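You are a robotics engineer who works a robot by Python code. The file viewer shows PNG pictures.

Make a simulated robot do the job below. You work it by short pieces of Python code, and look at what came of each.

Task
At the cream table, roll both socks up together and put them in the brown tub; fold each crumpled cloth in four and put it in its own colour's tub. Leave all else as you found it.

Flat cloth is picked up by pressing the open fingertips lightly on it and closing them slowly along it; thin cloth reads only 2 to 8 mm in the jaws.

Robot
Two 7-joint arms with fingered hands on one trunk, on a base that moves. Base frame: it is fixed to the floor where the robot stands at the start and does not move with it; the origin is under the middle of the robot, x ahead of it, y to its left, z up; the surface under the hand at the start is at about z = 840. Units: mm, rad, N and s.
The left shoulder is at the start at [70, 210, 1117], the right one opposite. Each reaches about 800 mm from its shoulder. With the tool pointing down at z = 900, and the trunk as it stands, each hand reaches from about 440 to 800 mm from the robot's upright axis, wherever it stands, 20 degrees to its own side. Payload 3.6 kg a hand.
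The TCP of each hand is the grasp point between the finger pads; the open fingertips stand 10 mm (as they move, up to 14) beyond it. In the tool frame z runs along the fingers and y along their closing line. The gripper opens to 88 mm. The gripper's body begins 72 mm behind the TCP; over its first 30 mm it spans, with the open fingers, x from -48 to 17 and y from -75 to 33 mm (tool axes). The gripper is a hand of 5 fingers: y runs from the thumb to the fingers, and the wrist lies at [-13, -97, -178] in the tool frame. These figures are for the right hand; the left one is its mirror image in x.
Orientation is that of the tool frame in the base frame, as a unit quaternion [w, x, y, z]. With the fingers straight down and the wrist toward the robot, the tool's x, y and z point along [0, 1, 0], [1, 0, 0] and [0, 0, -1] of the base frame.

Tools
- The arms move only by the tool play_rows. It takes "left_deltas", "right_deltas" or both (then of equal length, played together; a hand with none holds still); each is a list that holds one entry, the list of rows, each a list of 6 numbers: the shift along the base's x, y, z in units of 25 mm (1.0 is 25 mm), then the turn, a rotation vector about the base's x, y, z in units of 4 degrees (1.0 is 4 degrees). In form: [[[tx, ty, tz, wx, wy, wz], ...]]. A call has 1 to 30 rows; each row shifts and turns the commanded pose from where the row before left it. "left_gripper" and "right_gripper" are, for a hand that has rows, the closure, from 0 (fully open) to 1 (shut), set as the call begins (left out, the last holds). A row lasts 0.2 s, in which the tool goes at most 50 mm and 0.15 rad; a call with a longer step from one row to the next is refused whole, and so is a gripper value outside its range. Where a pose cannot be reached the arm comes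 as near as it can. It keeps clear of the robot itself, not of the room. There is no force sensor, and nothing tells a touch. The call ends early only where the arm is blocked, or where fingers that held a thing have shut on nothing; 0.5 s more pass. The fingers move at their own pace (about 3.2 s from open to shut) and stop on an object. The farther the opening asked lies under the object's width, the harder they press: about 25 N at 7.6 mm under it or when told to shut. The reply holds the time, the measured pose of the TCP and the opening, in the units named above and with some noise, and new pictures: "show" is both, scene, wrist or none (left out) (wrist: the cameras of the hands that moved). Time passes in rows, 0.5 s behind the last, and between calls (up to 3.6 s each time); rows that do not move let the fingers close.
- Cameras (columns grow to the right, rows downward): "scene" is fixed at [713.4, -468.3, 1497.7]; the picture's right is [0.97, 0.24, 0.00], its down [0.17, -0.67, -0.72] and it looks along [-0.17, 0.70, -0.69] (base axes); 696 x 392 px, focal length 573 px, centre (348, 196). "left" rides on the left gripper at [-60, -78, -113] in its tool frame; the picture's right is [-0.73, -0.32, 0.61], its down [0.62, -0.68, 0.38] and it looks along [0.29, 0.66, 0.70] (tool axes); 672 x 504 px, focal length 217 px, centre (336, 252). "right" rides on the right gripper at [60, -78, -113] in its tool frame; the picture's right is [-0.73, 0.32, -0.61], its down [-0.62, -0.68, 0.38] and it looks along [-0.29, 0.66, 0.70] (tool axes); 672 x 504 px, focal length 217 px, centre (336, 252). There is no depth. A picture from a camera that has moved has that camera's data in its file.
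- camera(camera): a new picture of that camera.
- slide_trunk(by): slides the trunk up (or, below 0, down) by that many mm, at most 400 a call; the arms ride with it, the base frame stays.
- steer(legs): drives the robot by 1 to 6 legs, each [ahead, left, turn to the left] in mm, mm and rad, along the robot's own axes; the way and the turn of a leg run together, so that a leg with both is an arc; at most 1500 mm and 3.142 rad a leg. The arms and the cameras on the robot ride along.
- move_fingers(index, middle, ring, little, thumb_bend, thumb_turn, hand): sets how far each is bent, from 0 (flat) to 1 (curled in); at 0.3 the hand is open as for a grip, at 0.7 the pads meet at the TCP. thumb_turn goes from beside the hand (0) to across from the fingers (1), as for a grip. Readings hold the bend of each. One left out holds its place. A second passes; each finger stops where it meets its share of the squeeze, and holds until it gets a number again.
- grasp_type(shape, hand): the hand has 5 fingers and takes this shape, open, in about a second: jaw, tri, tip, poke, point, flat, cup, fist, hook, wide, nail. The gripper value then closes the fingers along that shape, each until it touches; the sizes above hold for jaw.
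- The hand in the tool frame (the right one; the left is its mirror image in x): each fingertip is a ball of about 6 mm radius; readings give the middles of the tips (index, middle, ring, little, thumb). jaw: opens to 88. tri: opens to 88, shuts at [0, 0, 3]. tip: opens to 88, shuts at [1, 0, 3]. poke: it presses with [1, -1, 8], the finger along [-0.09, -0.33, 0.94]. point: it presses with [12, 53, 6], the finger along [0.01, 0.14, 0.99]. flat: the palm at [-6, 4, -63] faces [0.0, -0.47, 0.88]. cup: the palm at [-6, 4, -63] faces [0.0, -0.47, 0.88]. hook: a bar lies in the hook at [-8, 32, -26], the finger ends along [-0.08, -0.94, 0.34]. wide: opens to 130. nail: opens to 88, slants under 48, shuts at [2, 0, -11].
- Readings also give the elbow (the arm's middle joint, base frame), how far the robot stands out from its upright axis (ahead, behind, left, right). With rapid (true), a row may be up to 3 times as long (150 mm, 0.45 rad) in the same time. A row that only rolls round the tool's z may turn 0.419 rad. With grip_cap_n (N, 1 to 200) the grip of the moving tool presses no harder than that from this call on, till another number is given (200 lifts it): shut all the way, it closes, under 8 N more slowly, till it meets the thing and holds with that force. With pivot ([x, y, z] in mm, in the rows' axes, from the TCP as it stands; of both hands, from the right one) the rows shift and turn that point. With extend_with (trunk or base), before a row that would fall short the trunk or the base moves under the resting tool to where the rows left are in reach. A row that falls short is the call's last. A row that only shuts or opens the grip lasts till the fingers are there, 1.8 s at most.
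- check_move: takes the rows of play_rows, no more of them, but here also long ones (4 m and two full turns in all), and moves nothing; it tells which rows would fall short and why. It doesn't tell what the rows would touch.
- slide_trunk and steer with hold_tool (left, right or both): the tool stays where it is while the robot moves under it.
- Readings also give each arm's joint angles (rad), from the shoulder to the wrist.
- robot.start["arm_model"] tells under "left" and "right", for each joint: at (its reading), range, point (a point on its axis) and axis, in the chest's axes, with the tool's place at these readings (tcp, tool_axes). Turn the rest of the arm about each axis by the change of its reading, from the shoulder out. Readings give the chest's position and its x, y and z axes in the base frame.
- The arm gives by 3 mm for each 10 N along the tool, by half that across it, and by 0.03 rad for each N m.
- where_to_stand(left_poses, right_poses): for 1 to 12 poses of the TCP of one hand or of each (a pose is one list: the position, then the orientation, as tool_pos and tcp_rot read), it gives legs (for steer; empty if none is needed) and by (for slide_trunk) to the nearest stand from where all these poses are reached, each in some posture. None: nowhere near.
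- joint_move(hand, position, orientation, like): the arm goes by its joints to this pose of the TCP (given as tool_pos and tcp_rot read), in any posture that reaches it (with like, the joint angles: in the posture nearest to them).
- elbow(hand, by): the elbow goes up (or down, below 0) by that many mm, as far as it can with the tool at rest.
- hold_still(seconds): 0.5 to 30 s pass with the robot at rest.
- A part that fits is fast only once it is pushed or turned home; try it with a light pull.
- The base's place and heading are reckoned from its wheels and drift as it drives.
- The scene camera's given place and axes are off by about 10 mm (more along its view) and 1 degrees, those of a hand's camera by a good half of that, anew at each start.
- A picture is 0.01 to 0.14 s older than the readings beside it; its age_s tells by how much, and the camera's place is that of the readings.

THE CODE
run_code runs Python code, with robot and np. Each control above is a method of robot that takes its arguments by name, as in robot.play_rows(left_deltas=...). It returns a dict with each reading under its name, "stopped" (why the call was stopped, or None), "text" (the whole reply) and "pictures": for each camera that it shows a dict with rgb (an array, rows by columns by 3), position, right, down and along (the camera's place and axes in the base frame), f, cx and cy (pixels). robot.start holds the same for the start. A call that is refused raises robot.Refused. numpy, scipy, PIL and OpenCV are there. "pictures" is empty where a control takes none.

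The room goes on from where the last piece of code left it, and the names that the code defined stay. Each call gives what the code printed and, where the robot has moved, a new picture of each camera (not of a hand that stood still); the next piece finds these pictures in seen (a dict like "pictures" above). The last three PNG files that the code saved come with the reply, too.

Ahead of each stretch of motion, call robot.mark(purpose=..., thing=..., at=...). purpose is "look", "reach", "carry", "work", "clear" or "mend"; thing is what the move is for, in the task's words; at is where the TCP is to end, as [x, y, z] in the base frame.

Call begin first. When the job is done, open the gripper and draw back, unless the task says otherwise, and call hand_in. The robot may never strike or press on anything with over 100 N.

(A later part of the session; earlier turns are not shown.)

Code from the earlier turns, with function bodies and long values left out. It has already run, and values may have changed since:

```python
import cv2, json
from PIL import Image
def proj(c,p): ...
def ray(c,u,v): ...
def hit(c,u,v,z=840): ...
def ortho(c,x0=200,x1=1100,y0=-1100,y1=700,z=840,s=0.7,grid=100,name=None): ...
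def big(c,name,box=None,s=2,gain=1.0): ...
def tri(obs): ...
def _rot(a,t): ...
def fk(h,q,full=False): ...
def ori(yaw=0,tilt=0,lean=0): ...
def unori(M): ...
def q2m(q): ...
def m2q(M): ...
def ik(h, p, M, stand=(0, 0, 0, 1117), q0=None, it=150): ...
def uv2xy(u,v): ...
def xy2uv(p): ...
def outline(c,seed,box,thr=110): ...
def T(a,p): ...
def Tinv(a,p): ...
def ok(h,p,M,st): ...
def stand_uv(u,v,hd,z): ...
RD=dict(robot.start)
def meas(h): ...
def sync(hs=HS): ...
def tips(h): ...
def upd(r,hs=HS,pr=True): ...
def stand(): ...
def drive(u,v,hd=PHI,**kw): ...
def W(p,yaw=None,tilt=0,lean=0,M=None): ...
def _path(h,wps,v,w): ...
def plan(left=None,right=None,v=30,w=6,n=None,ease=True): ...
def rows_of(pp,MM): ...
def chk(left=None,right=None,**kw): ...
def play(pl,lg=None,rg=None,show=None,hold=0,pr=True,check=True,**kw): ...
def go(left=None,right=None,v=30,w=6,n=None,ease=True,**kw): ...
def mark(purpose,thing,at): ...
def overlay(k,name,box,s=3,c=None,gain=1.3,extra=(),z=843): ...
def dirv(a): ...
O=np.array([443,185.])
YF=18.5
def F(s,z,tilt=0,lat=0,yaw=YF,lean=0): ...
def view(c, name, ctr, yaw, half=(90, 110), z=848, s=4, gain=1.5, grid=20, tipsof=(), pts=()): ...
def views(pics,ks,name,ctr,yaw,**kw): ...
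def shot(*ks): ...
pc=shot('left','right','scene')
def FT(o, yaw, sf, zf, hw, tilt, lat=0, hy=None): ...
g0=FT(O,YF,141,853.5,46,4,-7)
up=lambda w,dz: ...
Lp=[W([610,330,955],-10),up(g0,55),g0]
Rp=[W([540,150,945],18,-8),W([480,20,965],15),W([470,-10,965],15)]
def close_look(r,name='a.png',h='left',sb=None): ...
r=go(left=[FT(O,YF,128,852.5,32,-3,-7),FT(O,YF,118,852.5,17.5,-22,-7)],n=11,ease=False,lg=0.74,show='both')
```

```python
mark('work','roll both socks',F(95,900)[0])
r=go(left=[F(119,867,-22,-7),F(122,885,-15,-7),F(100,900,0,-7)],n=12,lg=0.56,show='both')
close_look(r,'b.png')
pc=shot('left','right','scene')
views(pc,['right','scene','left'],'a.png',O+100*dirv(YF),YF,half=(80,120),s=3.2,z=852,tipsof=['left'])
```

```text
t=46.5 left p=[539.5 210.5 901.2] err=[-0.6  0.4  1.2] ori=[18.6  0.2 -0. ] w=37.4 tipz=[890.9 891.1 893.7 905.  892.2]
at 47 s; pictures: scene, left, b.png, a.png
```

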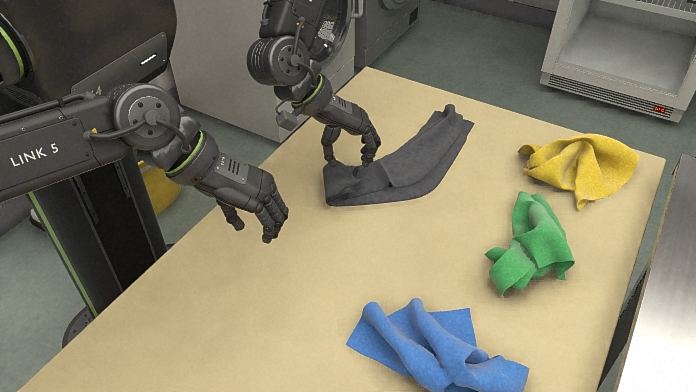

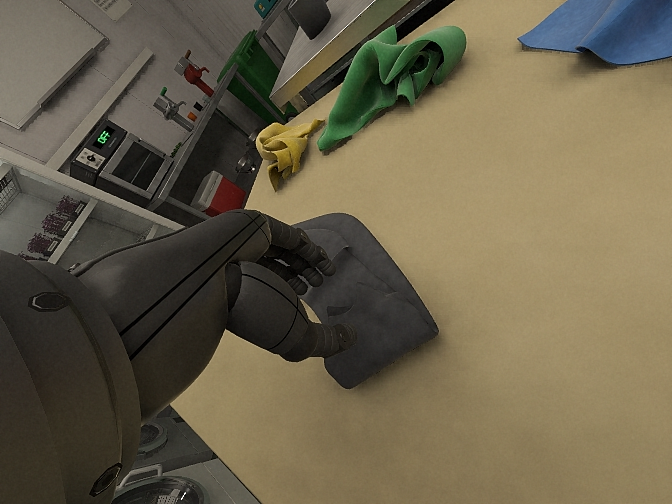

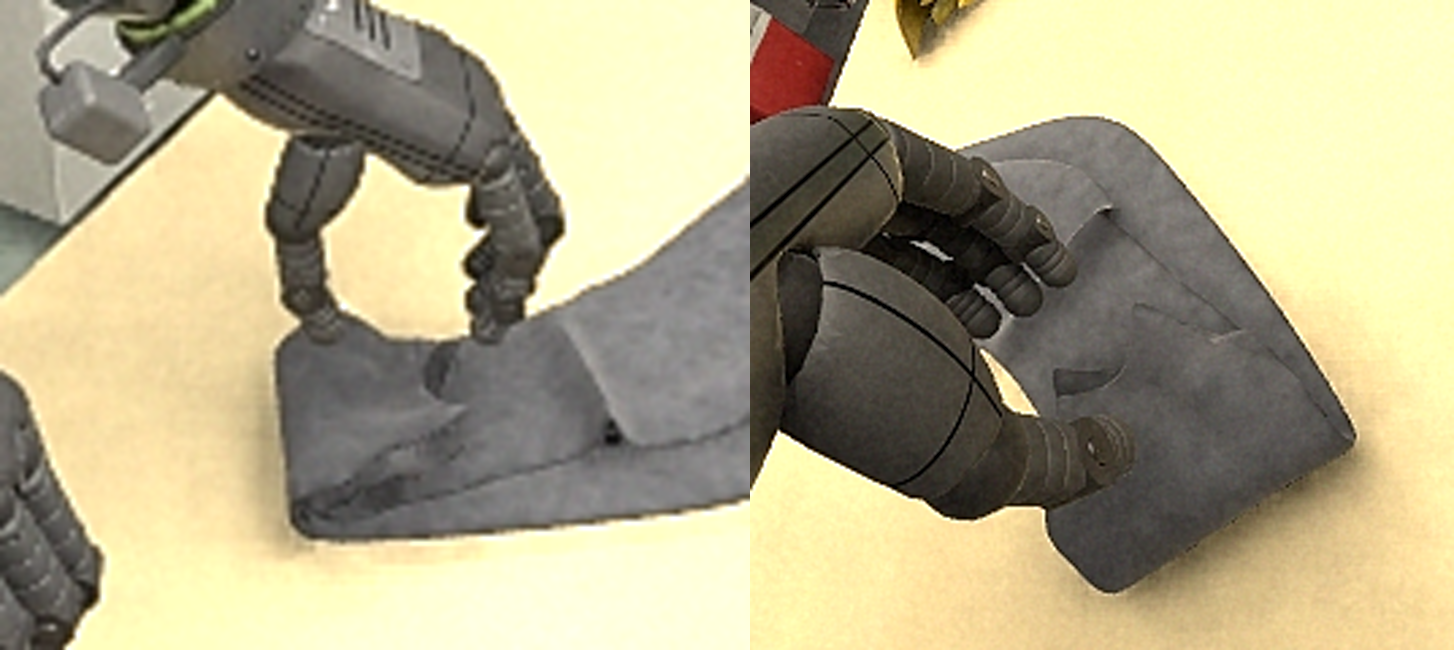

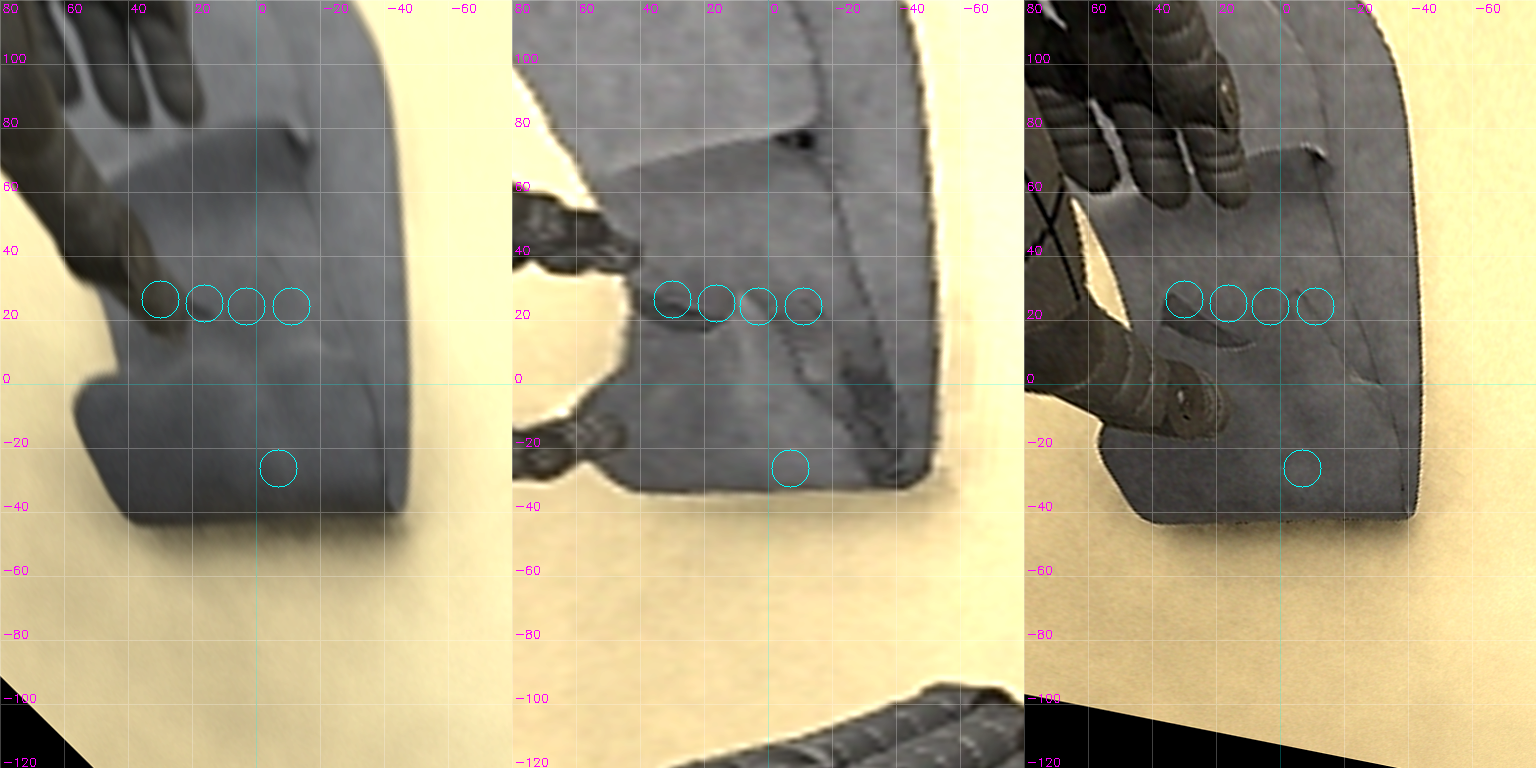

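```python
g0=FT(O,YF,103,859,28.5,12,-7);g1=FT(O,YF,103,859,9,13,-7)
chk(left=[up(g0,30),g0,g1,F(100,878,-12,-7),F(118,884,-35,-7),F(138,870,-50,-7),F(175,872,-35,-7)],v=14)
r=go(left=[up(g0,28),g0],v=12,lg=0.49)
r=go(left=[g1],n=8,ease=False,hold=1,lg=1,show='both')
close_look(r);print(RD['left_fingertips'])
```

```text
21 rows: every row is in reach
left fingertips at the last pose, as now bent (base frame): [[629.0, 236.0, 855.0], [624.0, 249.0, 855.0], [622.0, 263.0, 857.0], [625.0, 278.0, 866.0], [588.0, 227.0, 885.0]]
t=48.4 left p=[514.8 202.4 857. ] err=[-1.1  0.4  1. ] ori=[18.5 12.1  0.1] w=44.3 tipz=[853.1 853.5 855.3 867.  842.3]
t=50.8 left p=[533.6 209.1 861.1] err=[-0.3  1.1  1.2] ori=[18.5 13.   0.2] w=0.0 tipz=[851.1 852.  855.6 865.2 849.8]
[[-4.7, 3.1, 4.8], [9.6, 2.2, 3.7], [23.3, -1.0, -0.7], [35.2, 0.2, -10.2], [0.4, -11.3, 2.8]]
at 51 s; pictures: scene, left, a.png
```

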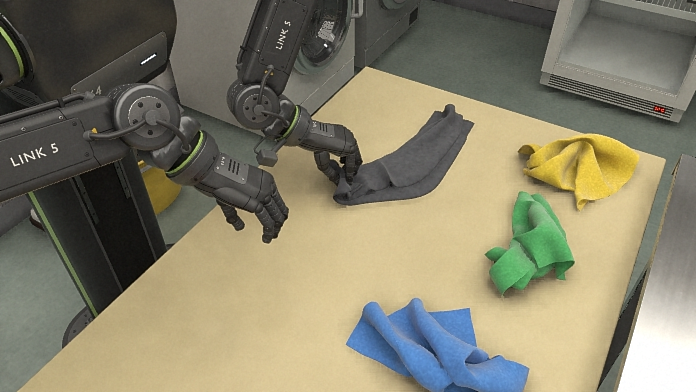

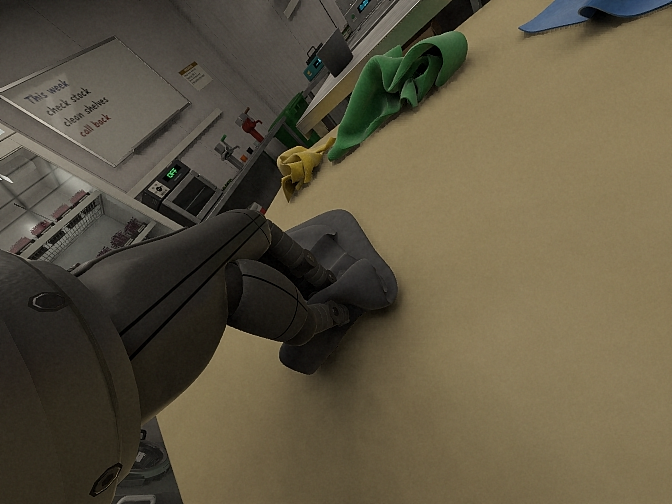

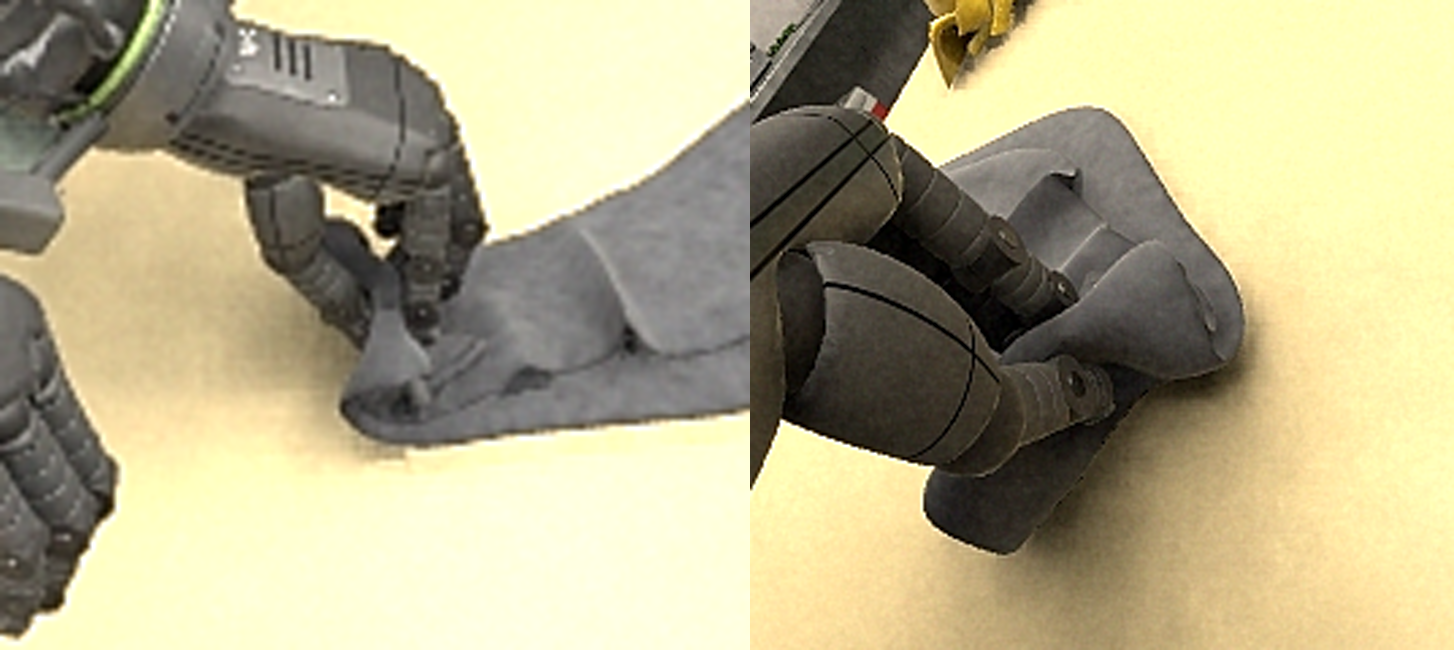

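```python
r=go(left=[F(102,879,-12,-6),F(120,885,-35,-5),F(139,872,-50,-4)],v=12,w=6,show='both')
close_look(r,'b.png')
r=go(left=[F(143,872,-48,-4),F(168,878,-38,-3),F(172,912,-20,-2)],n=13,lg=0.7,show='both')
close_look(r)
pc=shot('left','right','scene')
views(pc,['right','scene','left'],'c.png',O+150*dirv(YF),YF,half=(80,120),s=3.2,z=855,tipsof=['left'])
```

```text
t=54.7 left p=[575.6 226.3 873.1] err=[-0.5  1.   1.1] ori=[ 18.7 -49.9   0.2] w=0.0 tipz=[862.6 864.4 868.4 873.6 874.8]
t=58.4 left p=[606.2 238.9 912.7] err=[-0.5  1.2  0.7] ori=[ 18.7 -20.1   0.3] w=26.5 tipz=[897.1 896.8 900.7 909.2 911.5]
at 58 s; pictures: scene, left, b.png, a.png, c.png
```

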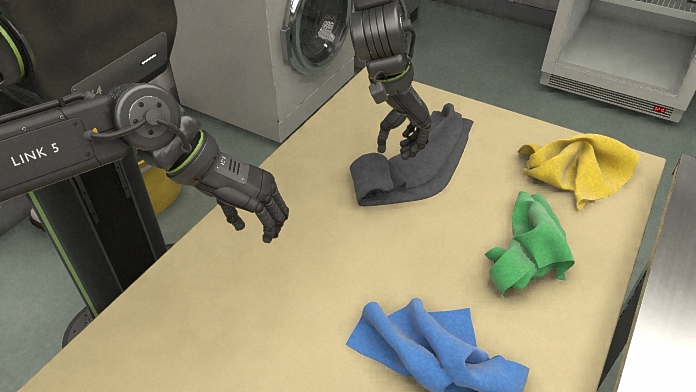

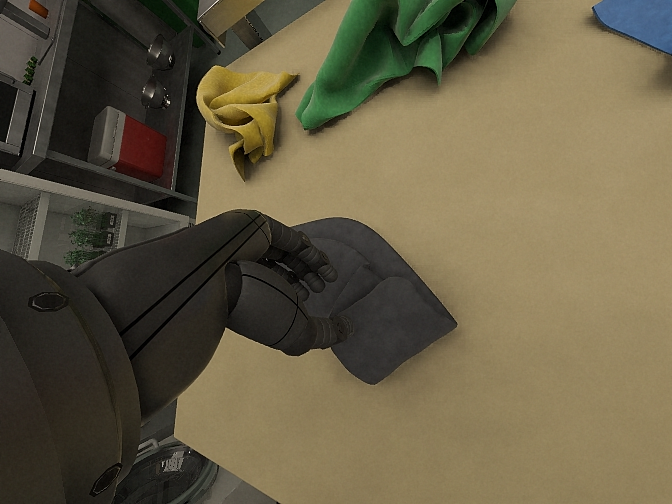

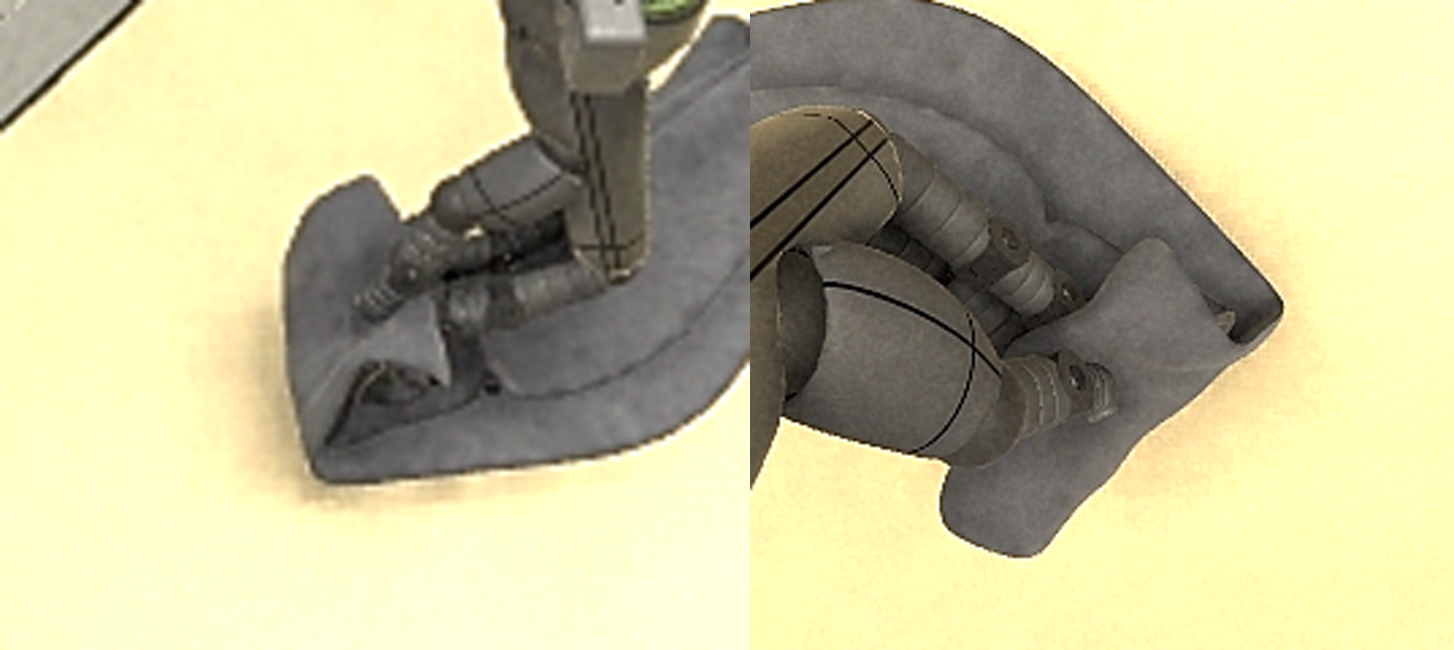

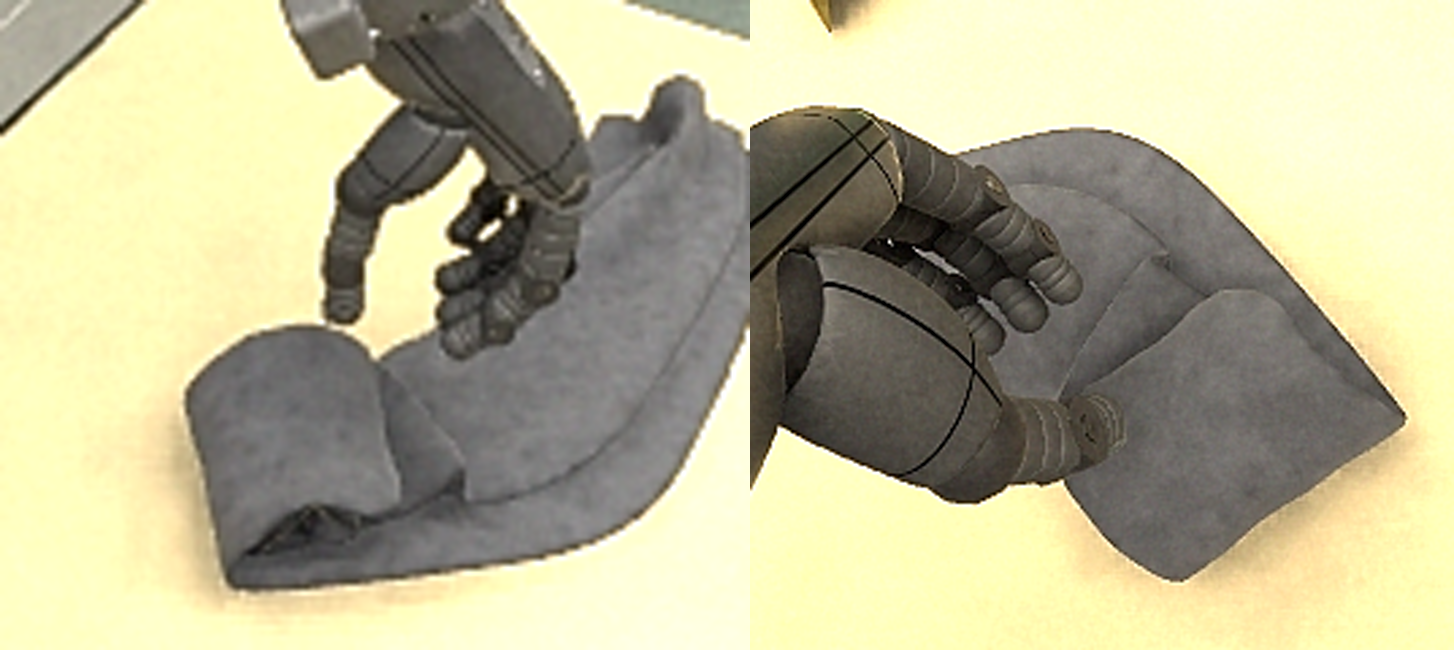

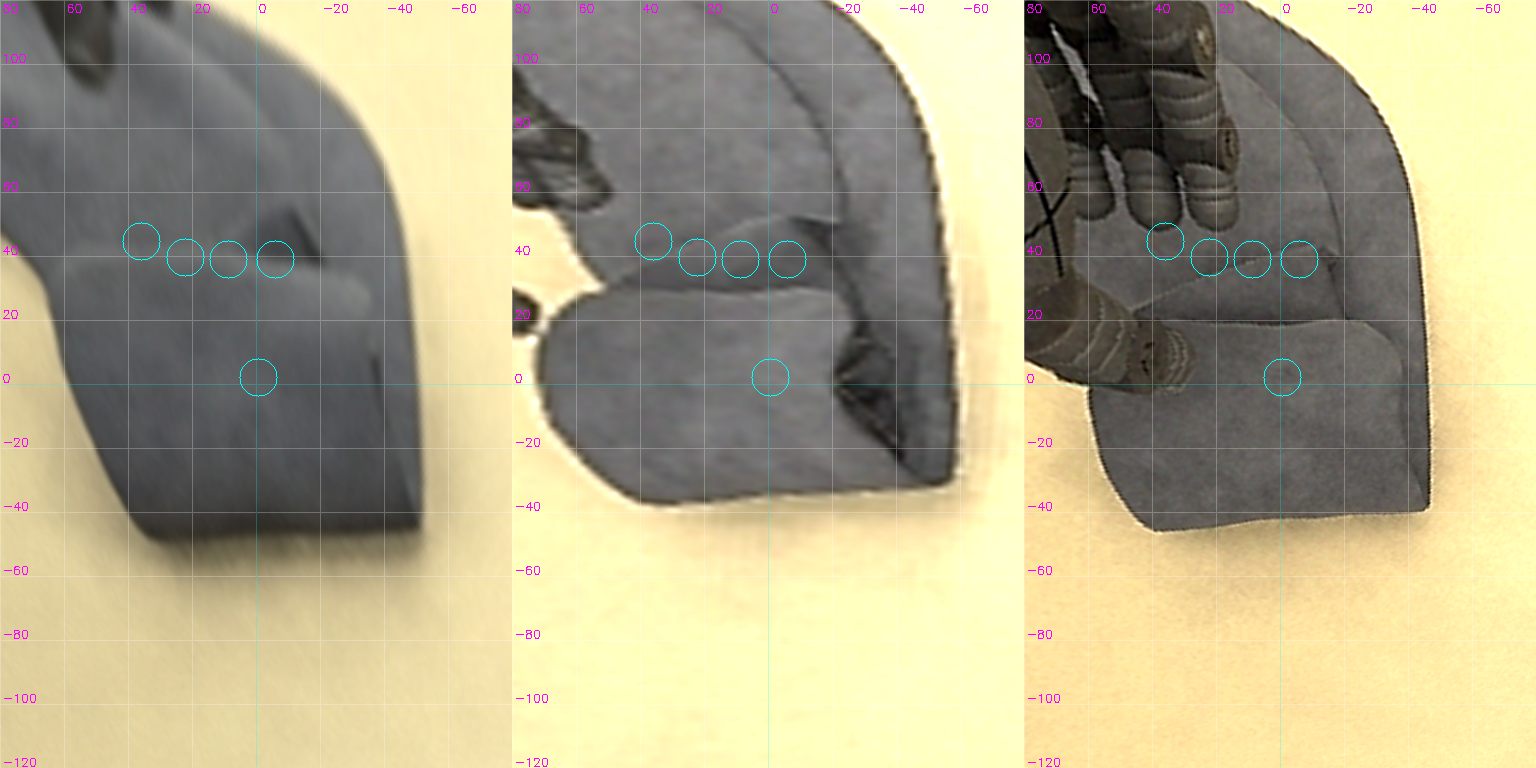

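```python
g0=FT(O,YF,163,858,35,9,-4,hy=YF+2);g1=FT(O,YF,163,859,10,13,-3,hy=YF+4)
flip=[F(163,881,-12,2,YF+12),F(183,889,-35,11,YF+25),F(204,877,-50,20,YF+36)]
chk(left=[up(g0,45),g0,g1]+flip,v=14)
mark('work','roll both socks',flip[-1][0])
r=go(left=[up(g0,45),g0],v=14,lg=0.34)
r=go(left=[g1],n=10,ease=False,hold=1,lg=1,grip_cap_n=12,show='both')
close_look(r);print(RD['left_fingertips'])
```

```text
24 rows: every row is in reach
left fingertips at the last pose, as now bent (base frame): [[640.0, 275.0, 862.0], [628.0, 283.0, 862.0], [618.0, 293.0, 864.0], [613.0, 308.0, 869.0], [621.0, 257.0, 892.0]]
t=60.9 left p=[565.  222.8 856.5] err=[-0.6  1.   1. ] ori=[20.7  9.2  0.1] w=58.3 tipz=[853.5 853.3 857.2 867.6 841.8]
t=63.8 left p=[588.5 231.8 860.8] err=[-0.1  1.2  1.1] ori=[22.7 13.  -0. ] w=0.0 tipz=[851.5 851.3 853.6 864.  847.9]
[[-4.5, 7.1, 5.0], [10.1, 4.1, 4.5], [22.3, -0.3, 1.1], [35.6, -0.1, -9.5], [0.2, -15.5, 3.5]]
at 64 s; pictures: scene, left, a.png
```

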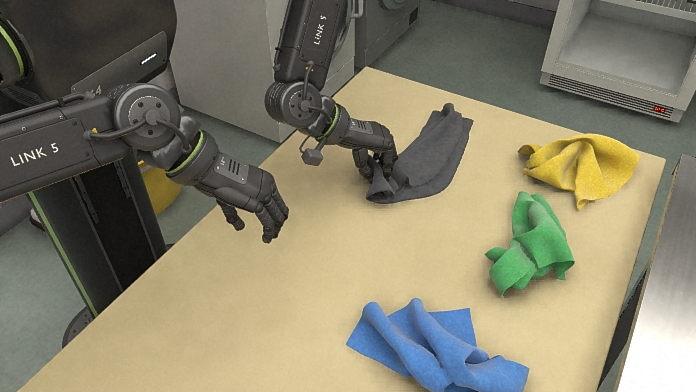

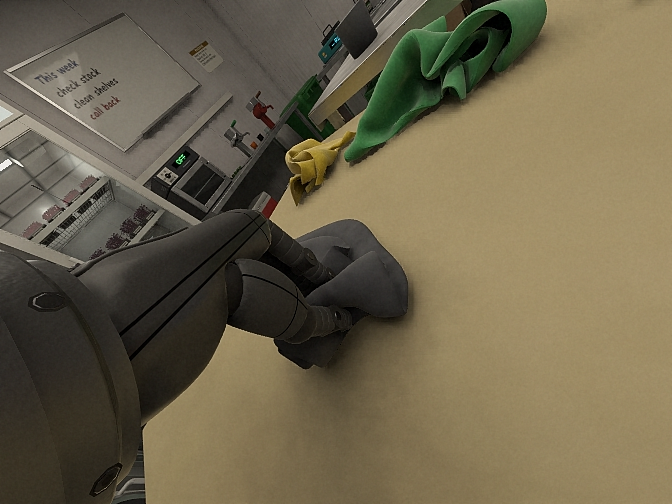

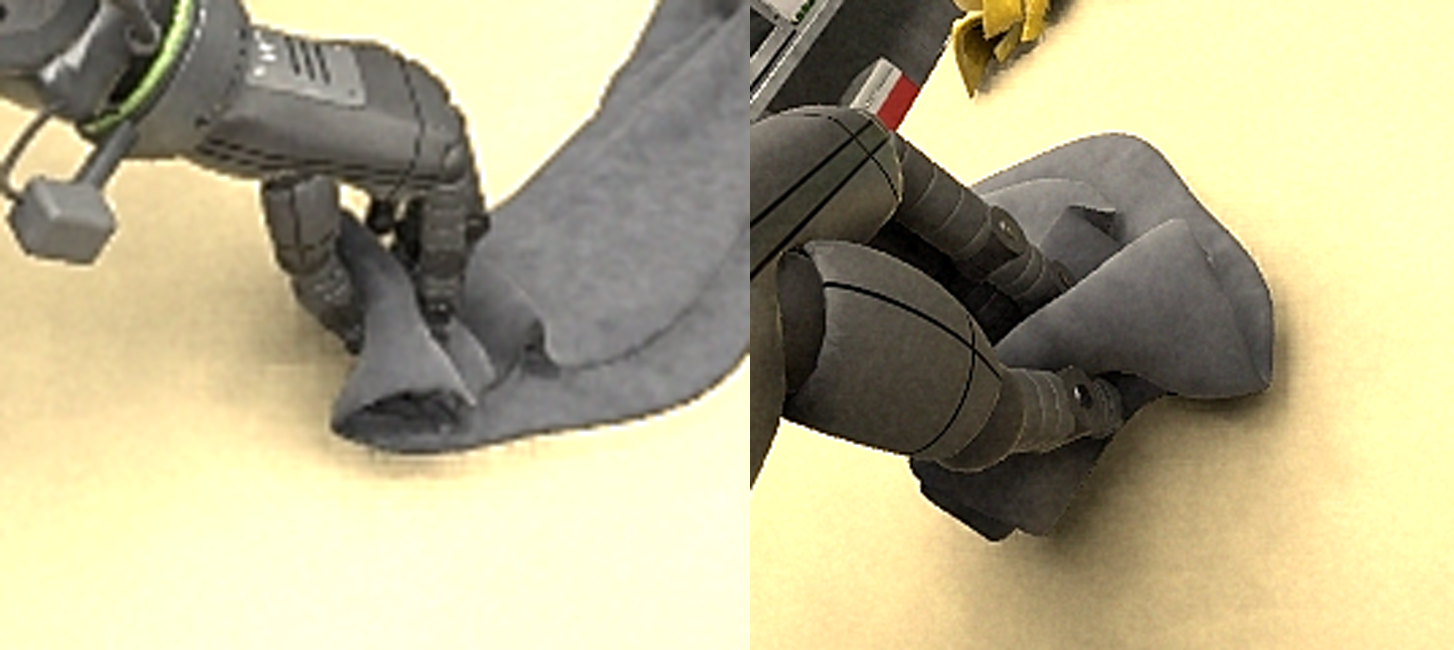

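```python
r=go(left=flip,v=12,w=6,show='both')
close_look(r,'b.png')
p=flip[-1][0];yw=YF+36;d=np.r_[dirv(yw),0]
r=go(left=[W(p+4*d,yw,-48),W(p+30*d+[0,0,7],yw,-38),W(p+32*d+[0,0,42],yw,-20)],n=13,lg=0.68,show='both')
close_look(r)
pc=shot('left','right','scene')
C3=p[:2].copy();print(C3)
views(pc,['right','scene','left'],'c.png',C3,yw,half=(85,110),s=3,z=858,tipsof=['left'])
```

```text
t=68.9 left p=[629.2 269.6 877.1] err=[-0.9  0.9  0.1] ori=[ 54.5 -49.9  -0.1] w=0.0 tipz=[864.5 865.9 870.6 877.3 879.3]
t=72.2 left p=[648.1 294.9 919.6] err=[-0.6  0.2  0.6] ori=[ 54.7 -19.9   0.2] w=29.9 tipz=[903.5 904.4 906.5 915.5 919.2]
[630.11193253 268.69662301]
at 72 s; pictures: scene, left, b.png, a.png, c.png
```

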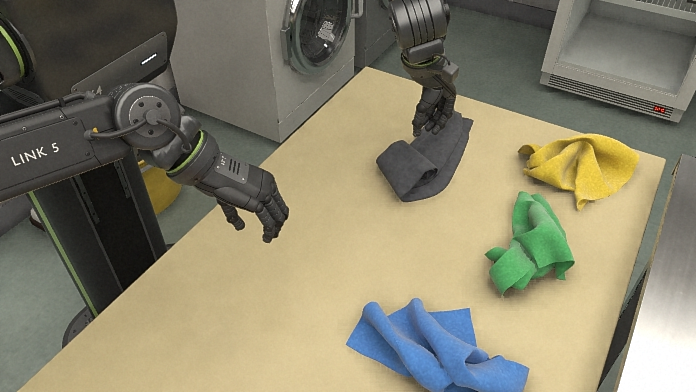

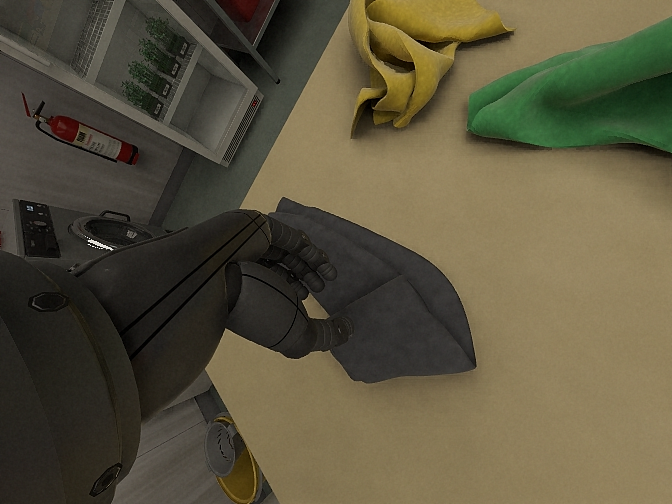

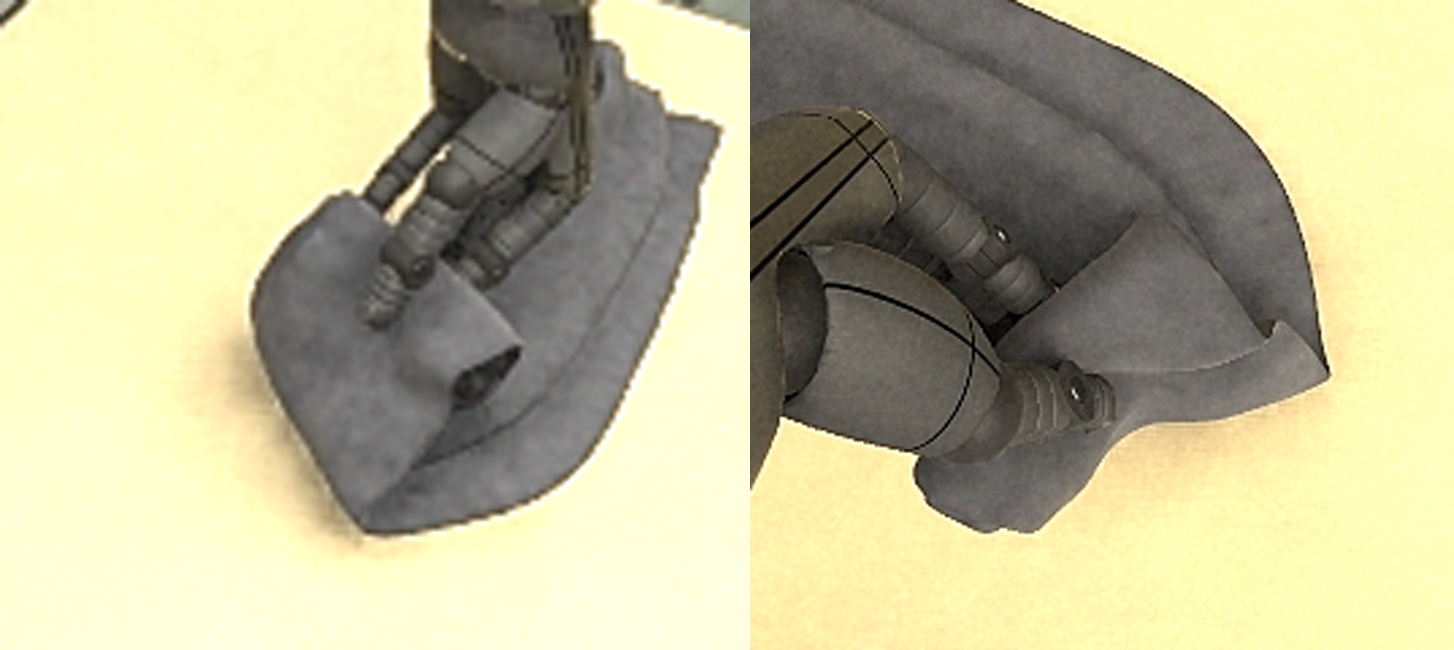

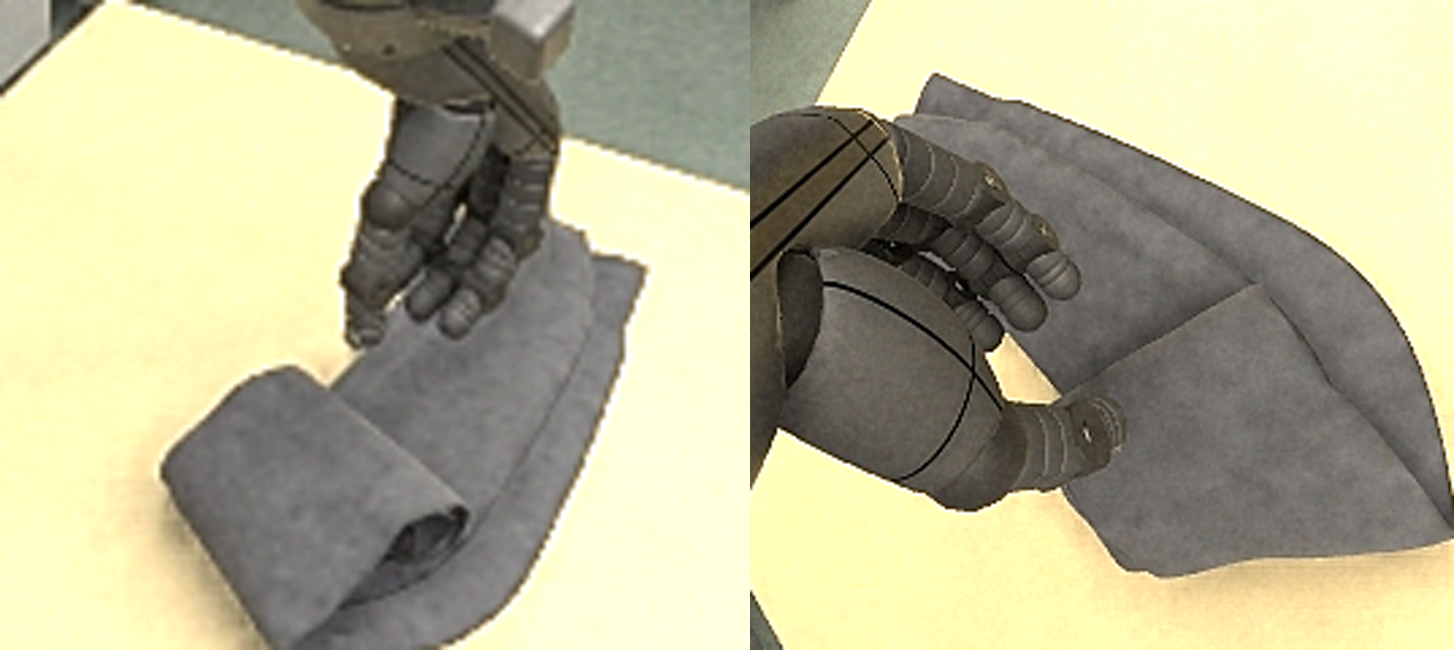

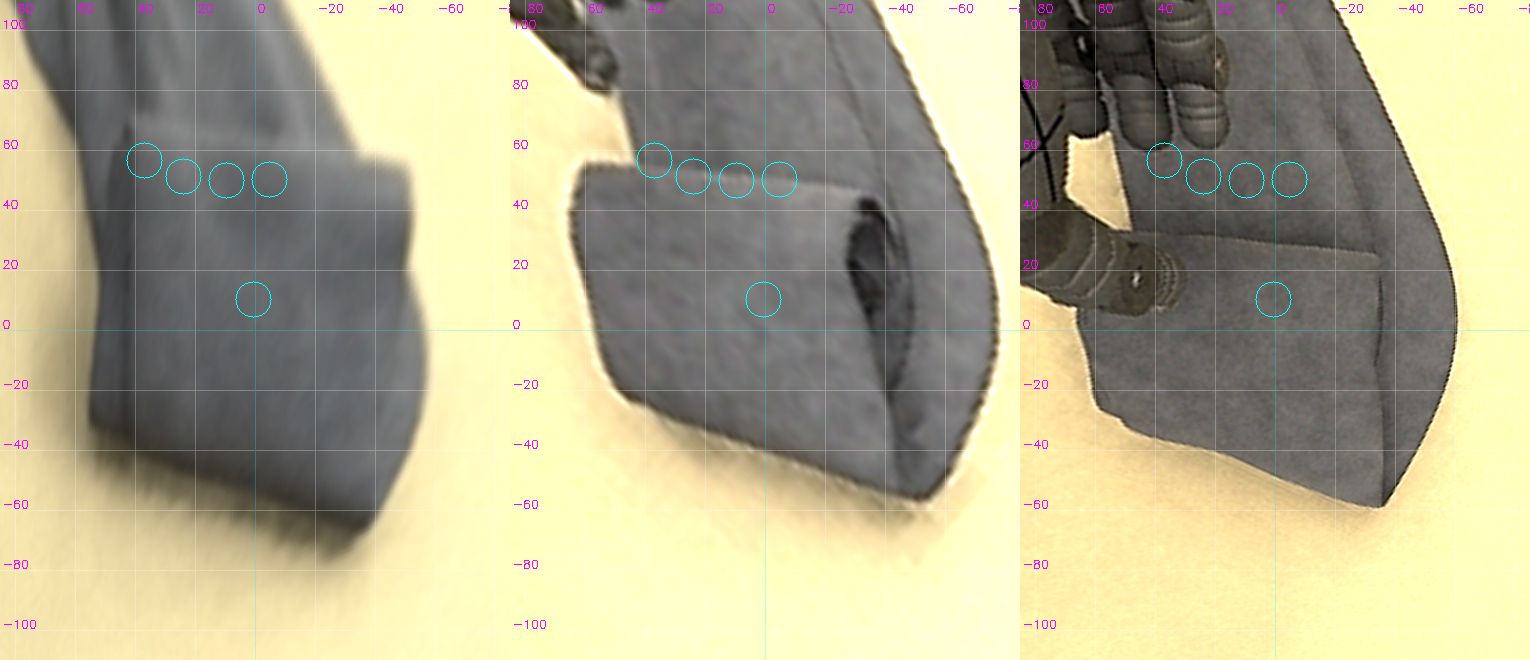

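```python
def FF(o,y,s,z,tilt=0,lat=0,yaw=None): return W([*(o+s*dirv(y)+lat*dirv(y+90)),z],y if yaw is None else yaw,tilt)
Y4=52
g0=FT(C3,Y4,27,857,44,7,3);g1=FT(C3,Y4,27,858,11,11,4,hy=Y4+1)
flip=[FF(C3,Y4,26,882,-13,8,Y4+8),FF(C3,Y4,47,892,-36,14,Y4+17),FF(C3,Y4,68,880,-52,21,Y4+24)]
chk(left=[up(g0,48),g0,g1]+flip,v=14)
mark('work','roll both socks',flip[-1][0])
r=go(left=[up(g0,48),g0],v=14,lg=0.13)
r=go(left=[g1],n=13,ease=False,hold=1,lg=1,show='both')
close_look(r);print(RD['left_fingertips'])
```

```text
23 rows: every row is in reach
left fingertips at the last pose, as now bent (base frame): [[662.0, 345.0, 862.0], [649.0, 348.0, 863.0], [636.0, 354.0, 864.0], [625.0, 366.0, 869.0], [651.0, 322.0, 896.0]]
t=75.3 left p=[616.7 257.5 855.4] err=[-0.6  0.4  0.8] ori=[52.2  7.1  0. ] w=77.9 tipz=[851.4 851.8 855.4 869.  840.2]
t=78.7 left p=[636.  283.8 859.7] err=[-0.6  0.3  0.9] ori=[53.2 11.1 -0. ] w=7.0 tipz=[851.5 851.4 852.7 863.9 846.2]
[[-4.8, 9.5, 4.1], [8.4, 5.9, 3.5], [24.1, 0.0, 1.0], [34.9, 1.4, -10.1], [-0.4, -19.5, 3.8]]
at 79 s; pictures: scene, left, a.png
```

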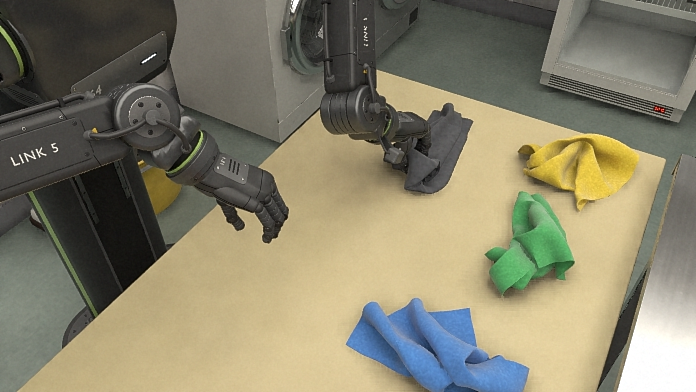

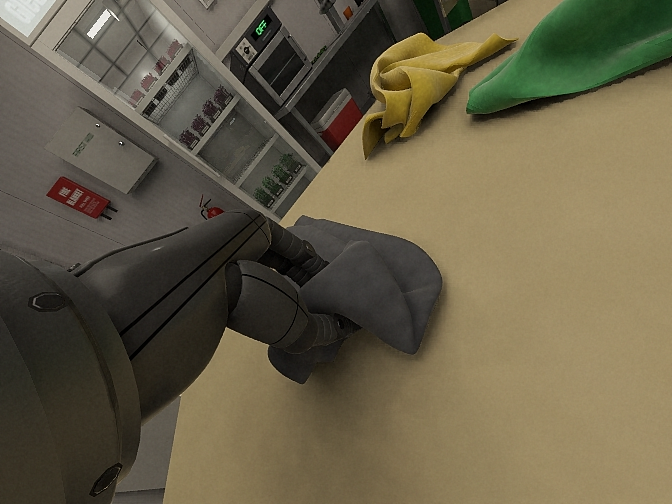

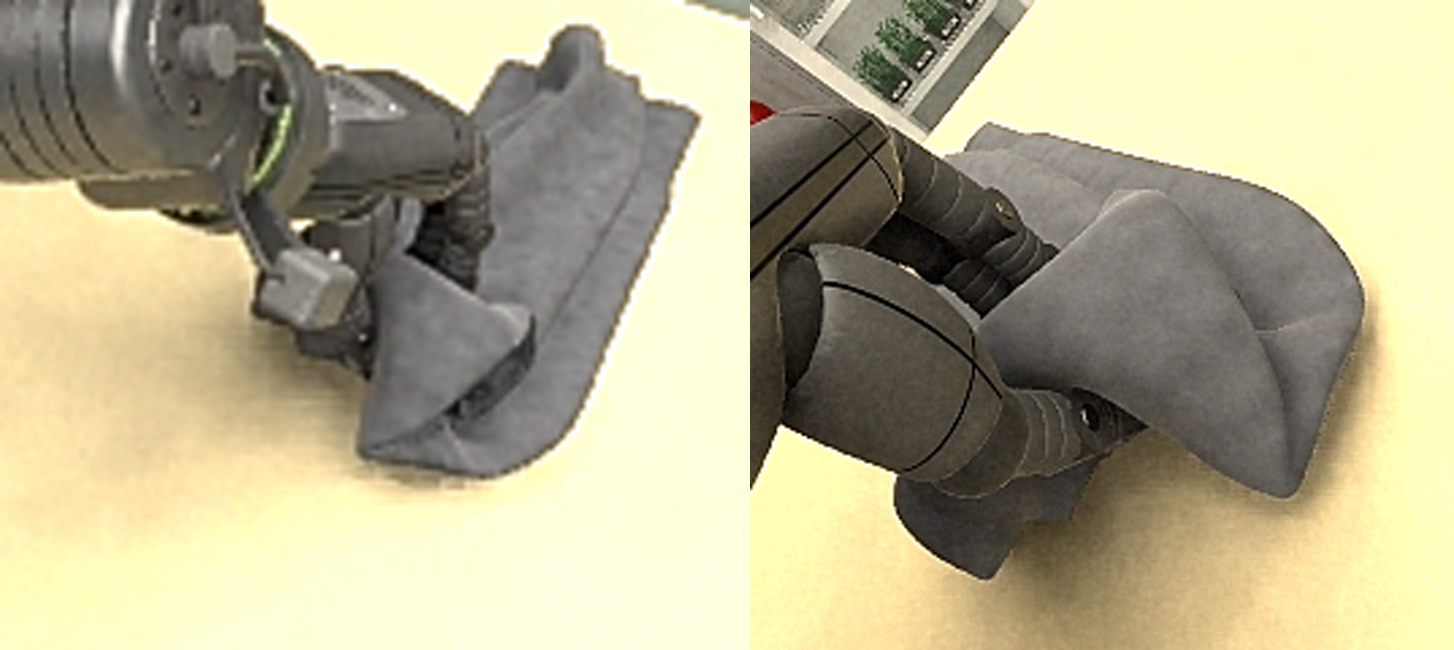

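```python
r=go(left=flip,v=12,w=6,show='both')
close_look(r,'b.png')
p=flip[-1][0];yw=Y4+24;d=np.r_[dirv(yw),0]
r=go(left=[W(p+5*d,yw,-50),W(p+32*d+[0,0,8],yw,-40),W(p+33*d+[0,0,45],yw,-20)],n=13,lg=0.62,show='both')
close_look(r)
pc=shot('left','right','scene')
C4=p[:2].copy();print(C4)
views(pc,['right','scene','left'],'c.png',C4+20*dirv(yw),yw,half=(85,120),s=3,z=858,tipsof=['left'])
```

```text
t=83.6 left p=[654.8 336.1 879.9] err=[-0.6  0.9 -0.1] ori=[ 76.2 -52.1   0.3] w=0.0 tipz=[868.8 869.1 873.4 879.1 885.9]
t=87.4 left p=[662.3 367.2 924.9] err=[-1.1 -0.  -0.1] ori=[ 76.  -20.1   0.2] w=33.3 tipz=[908.6 908.6 911.4 920.2 924.6]
[655.42868703 335.21024524]
at 87 s; pictures: scene, left, b.png, a.png, c.png
```

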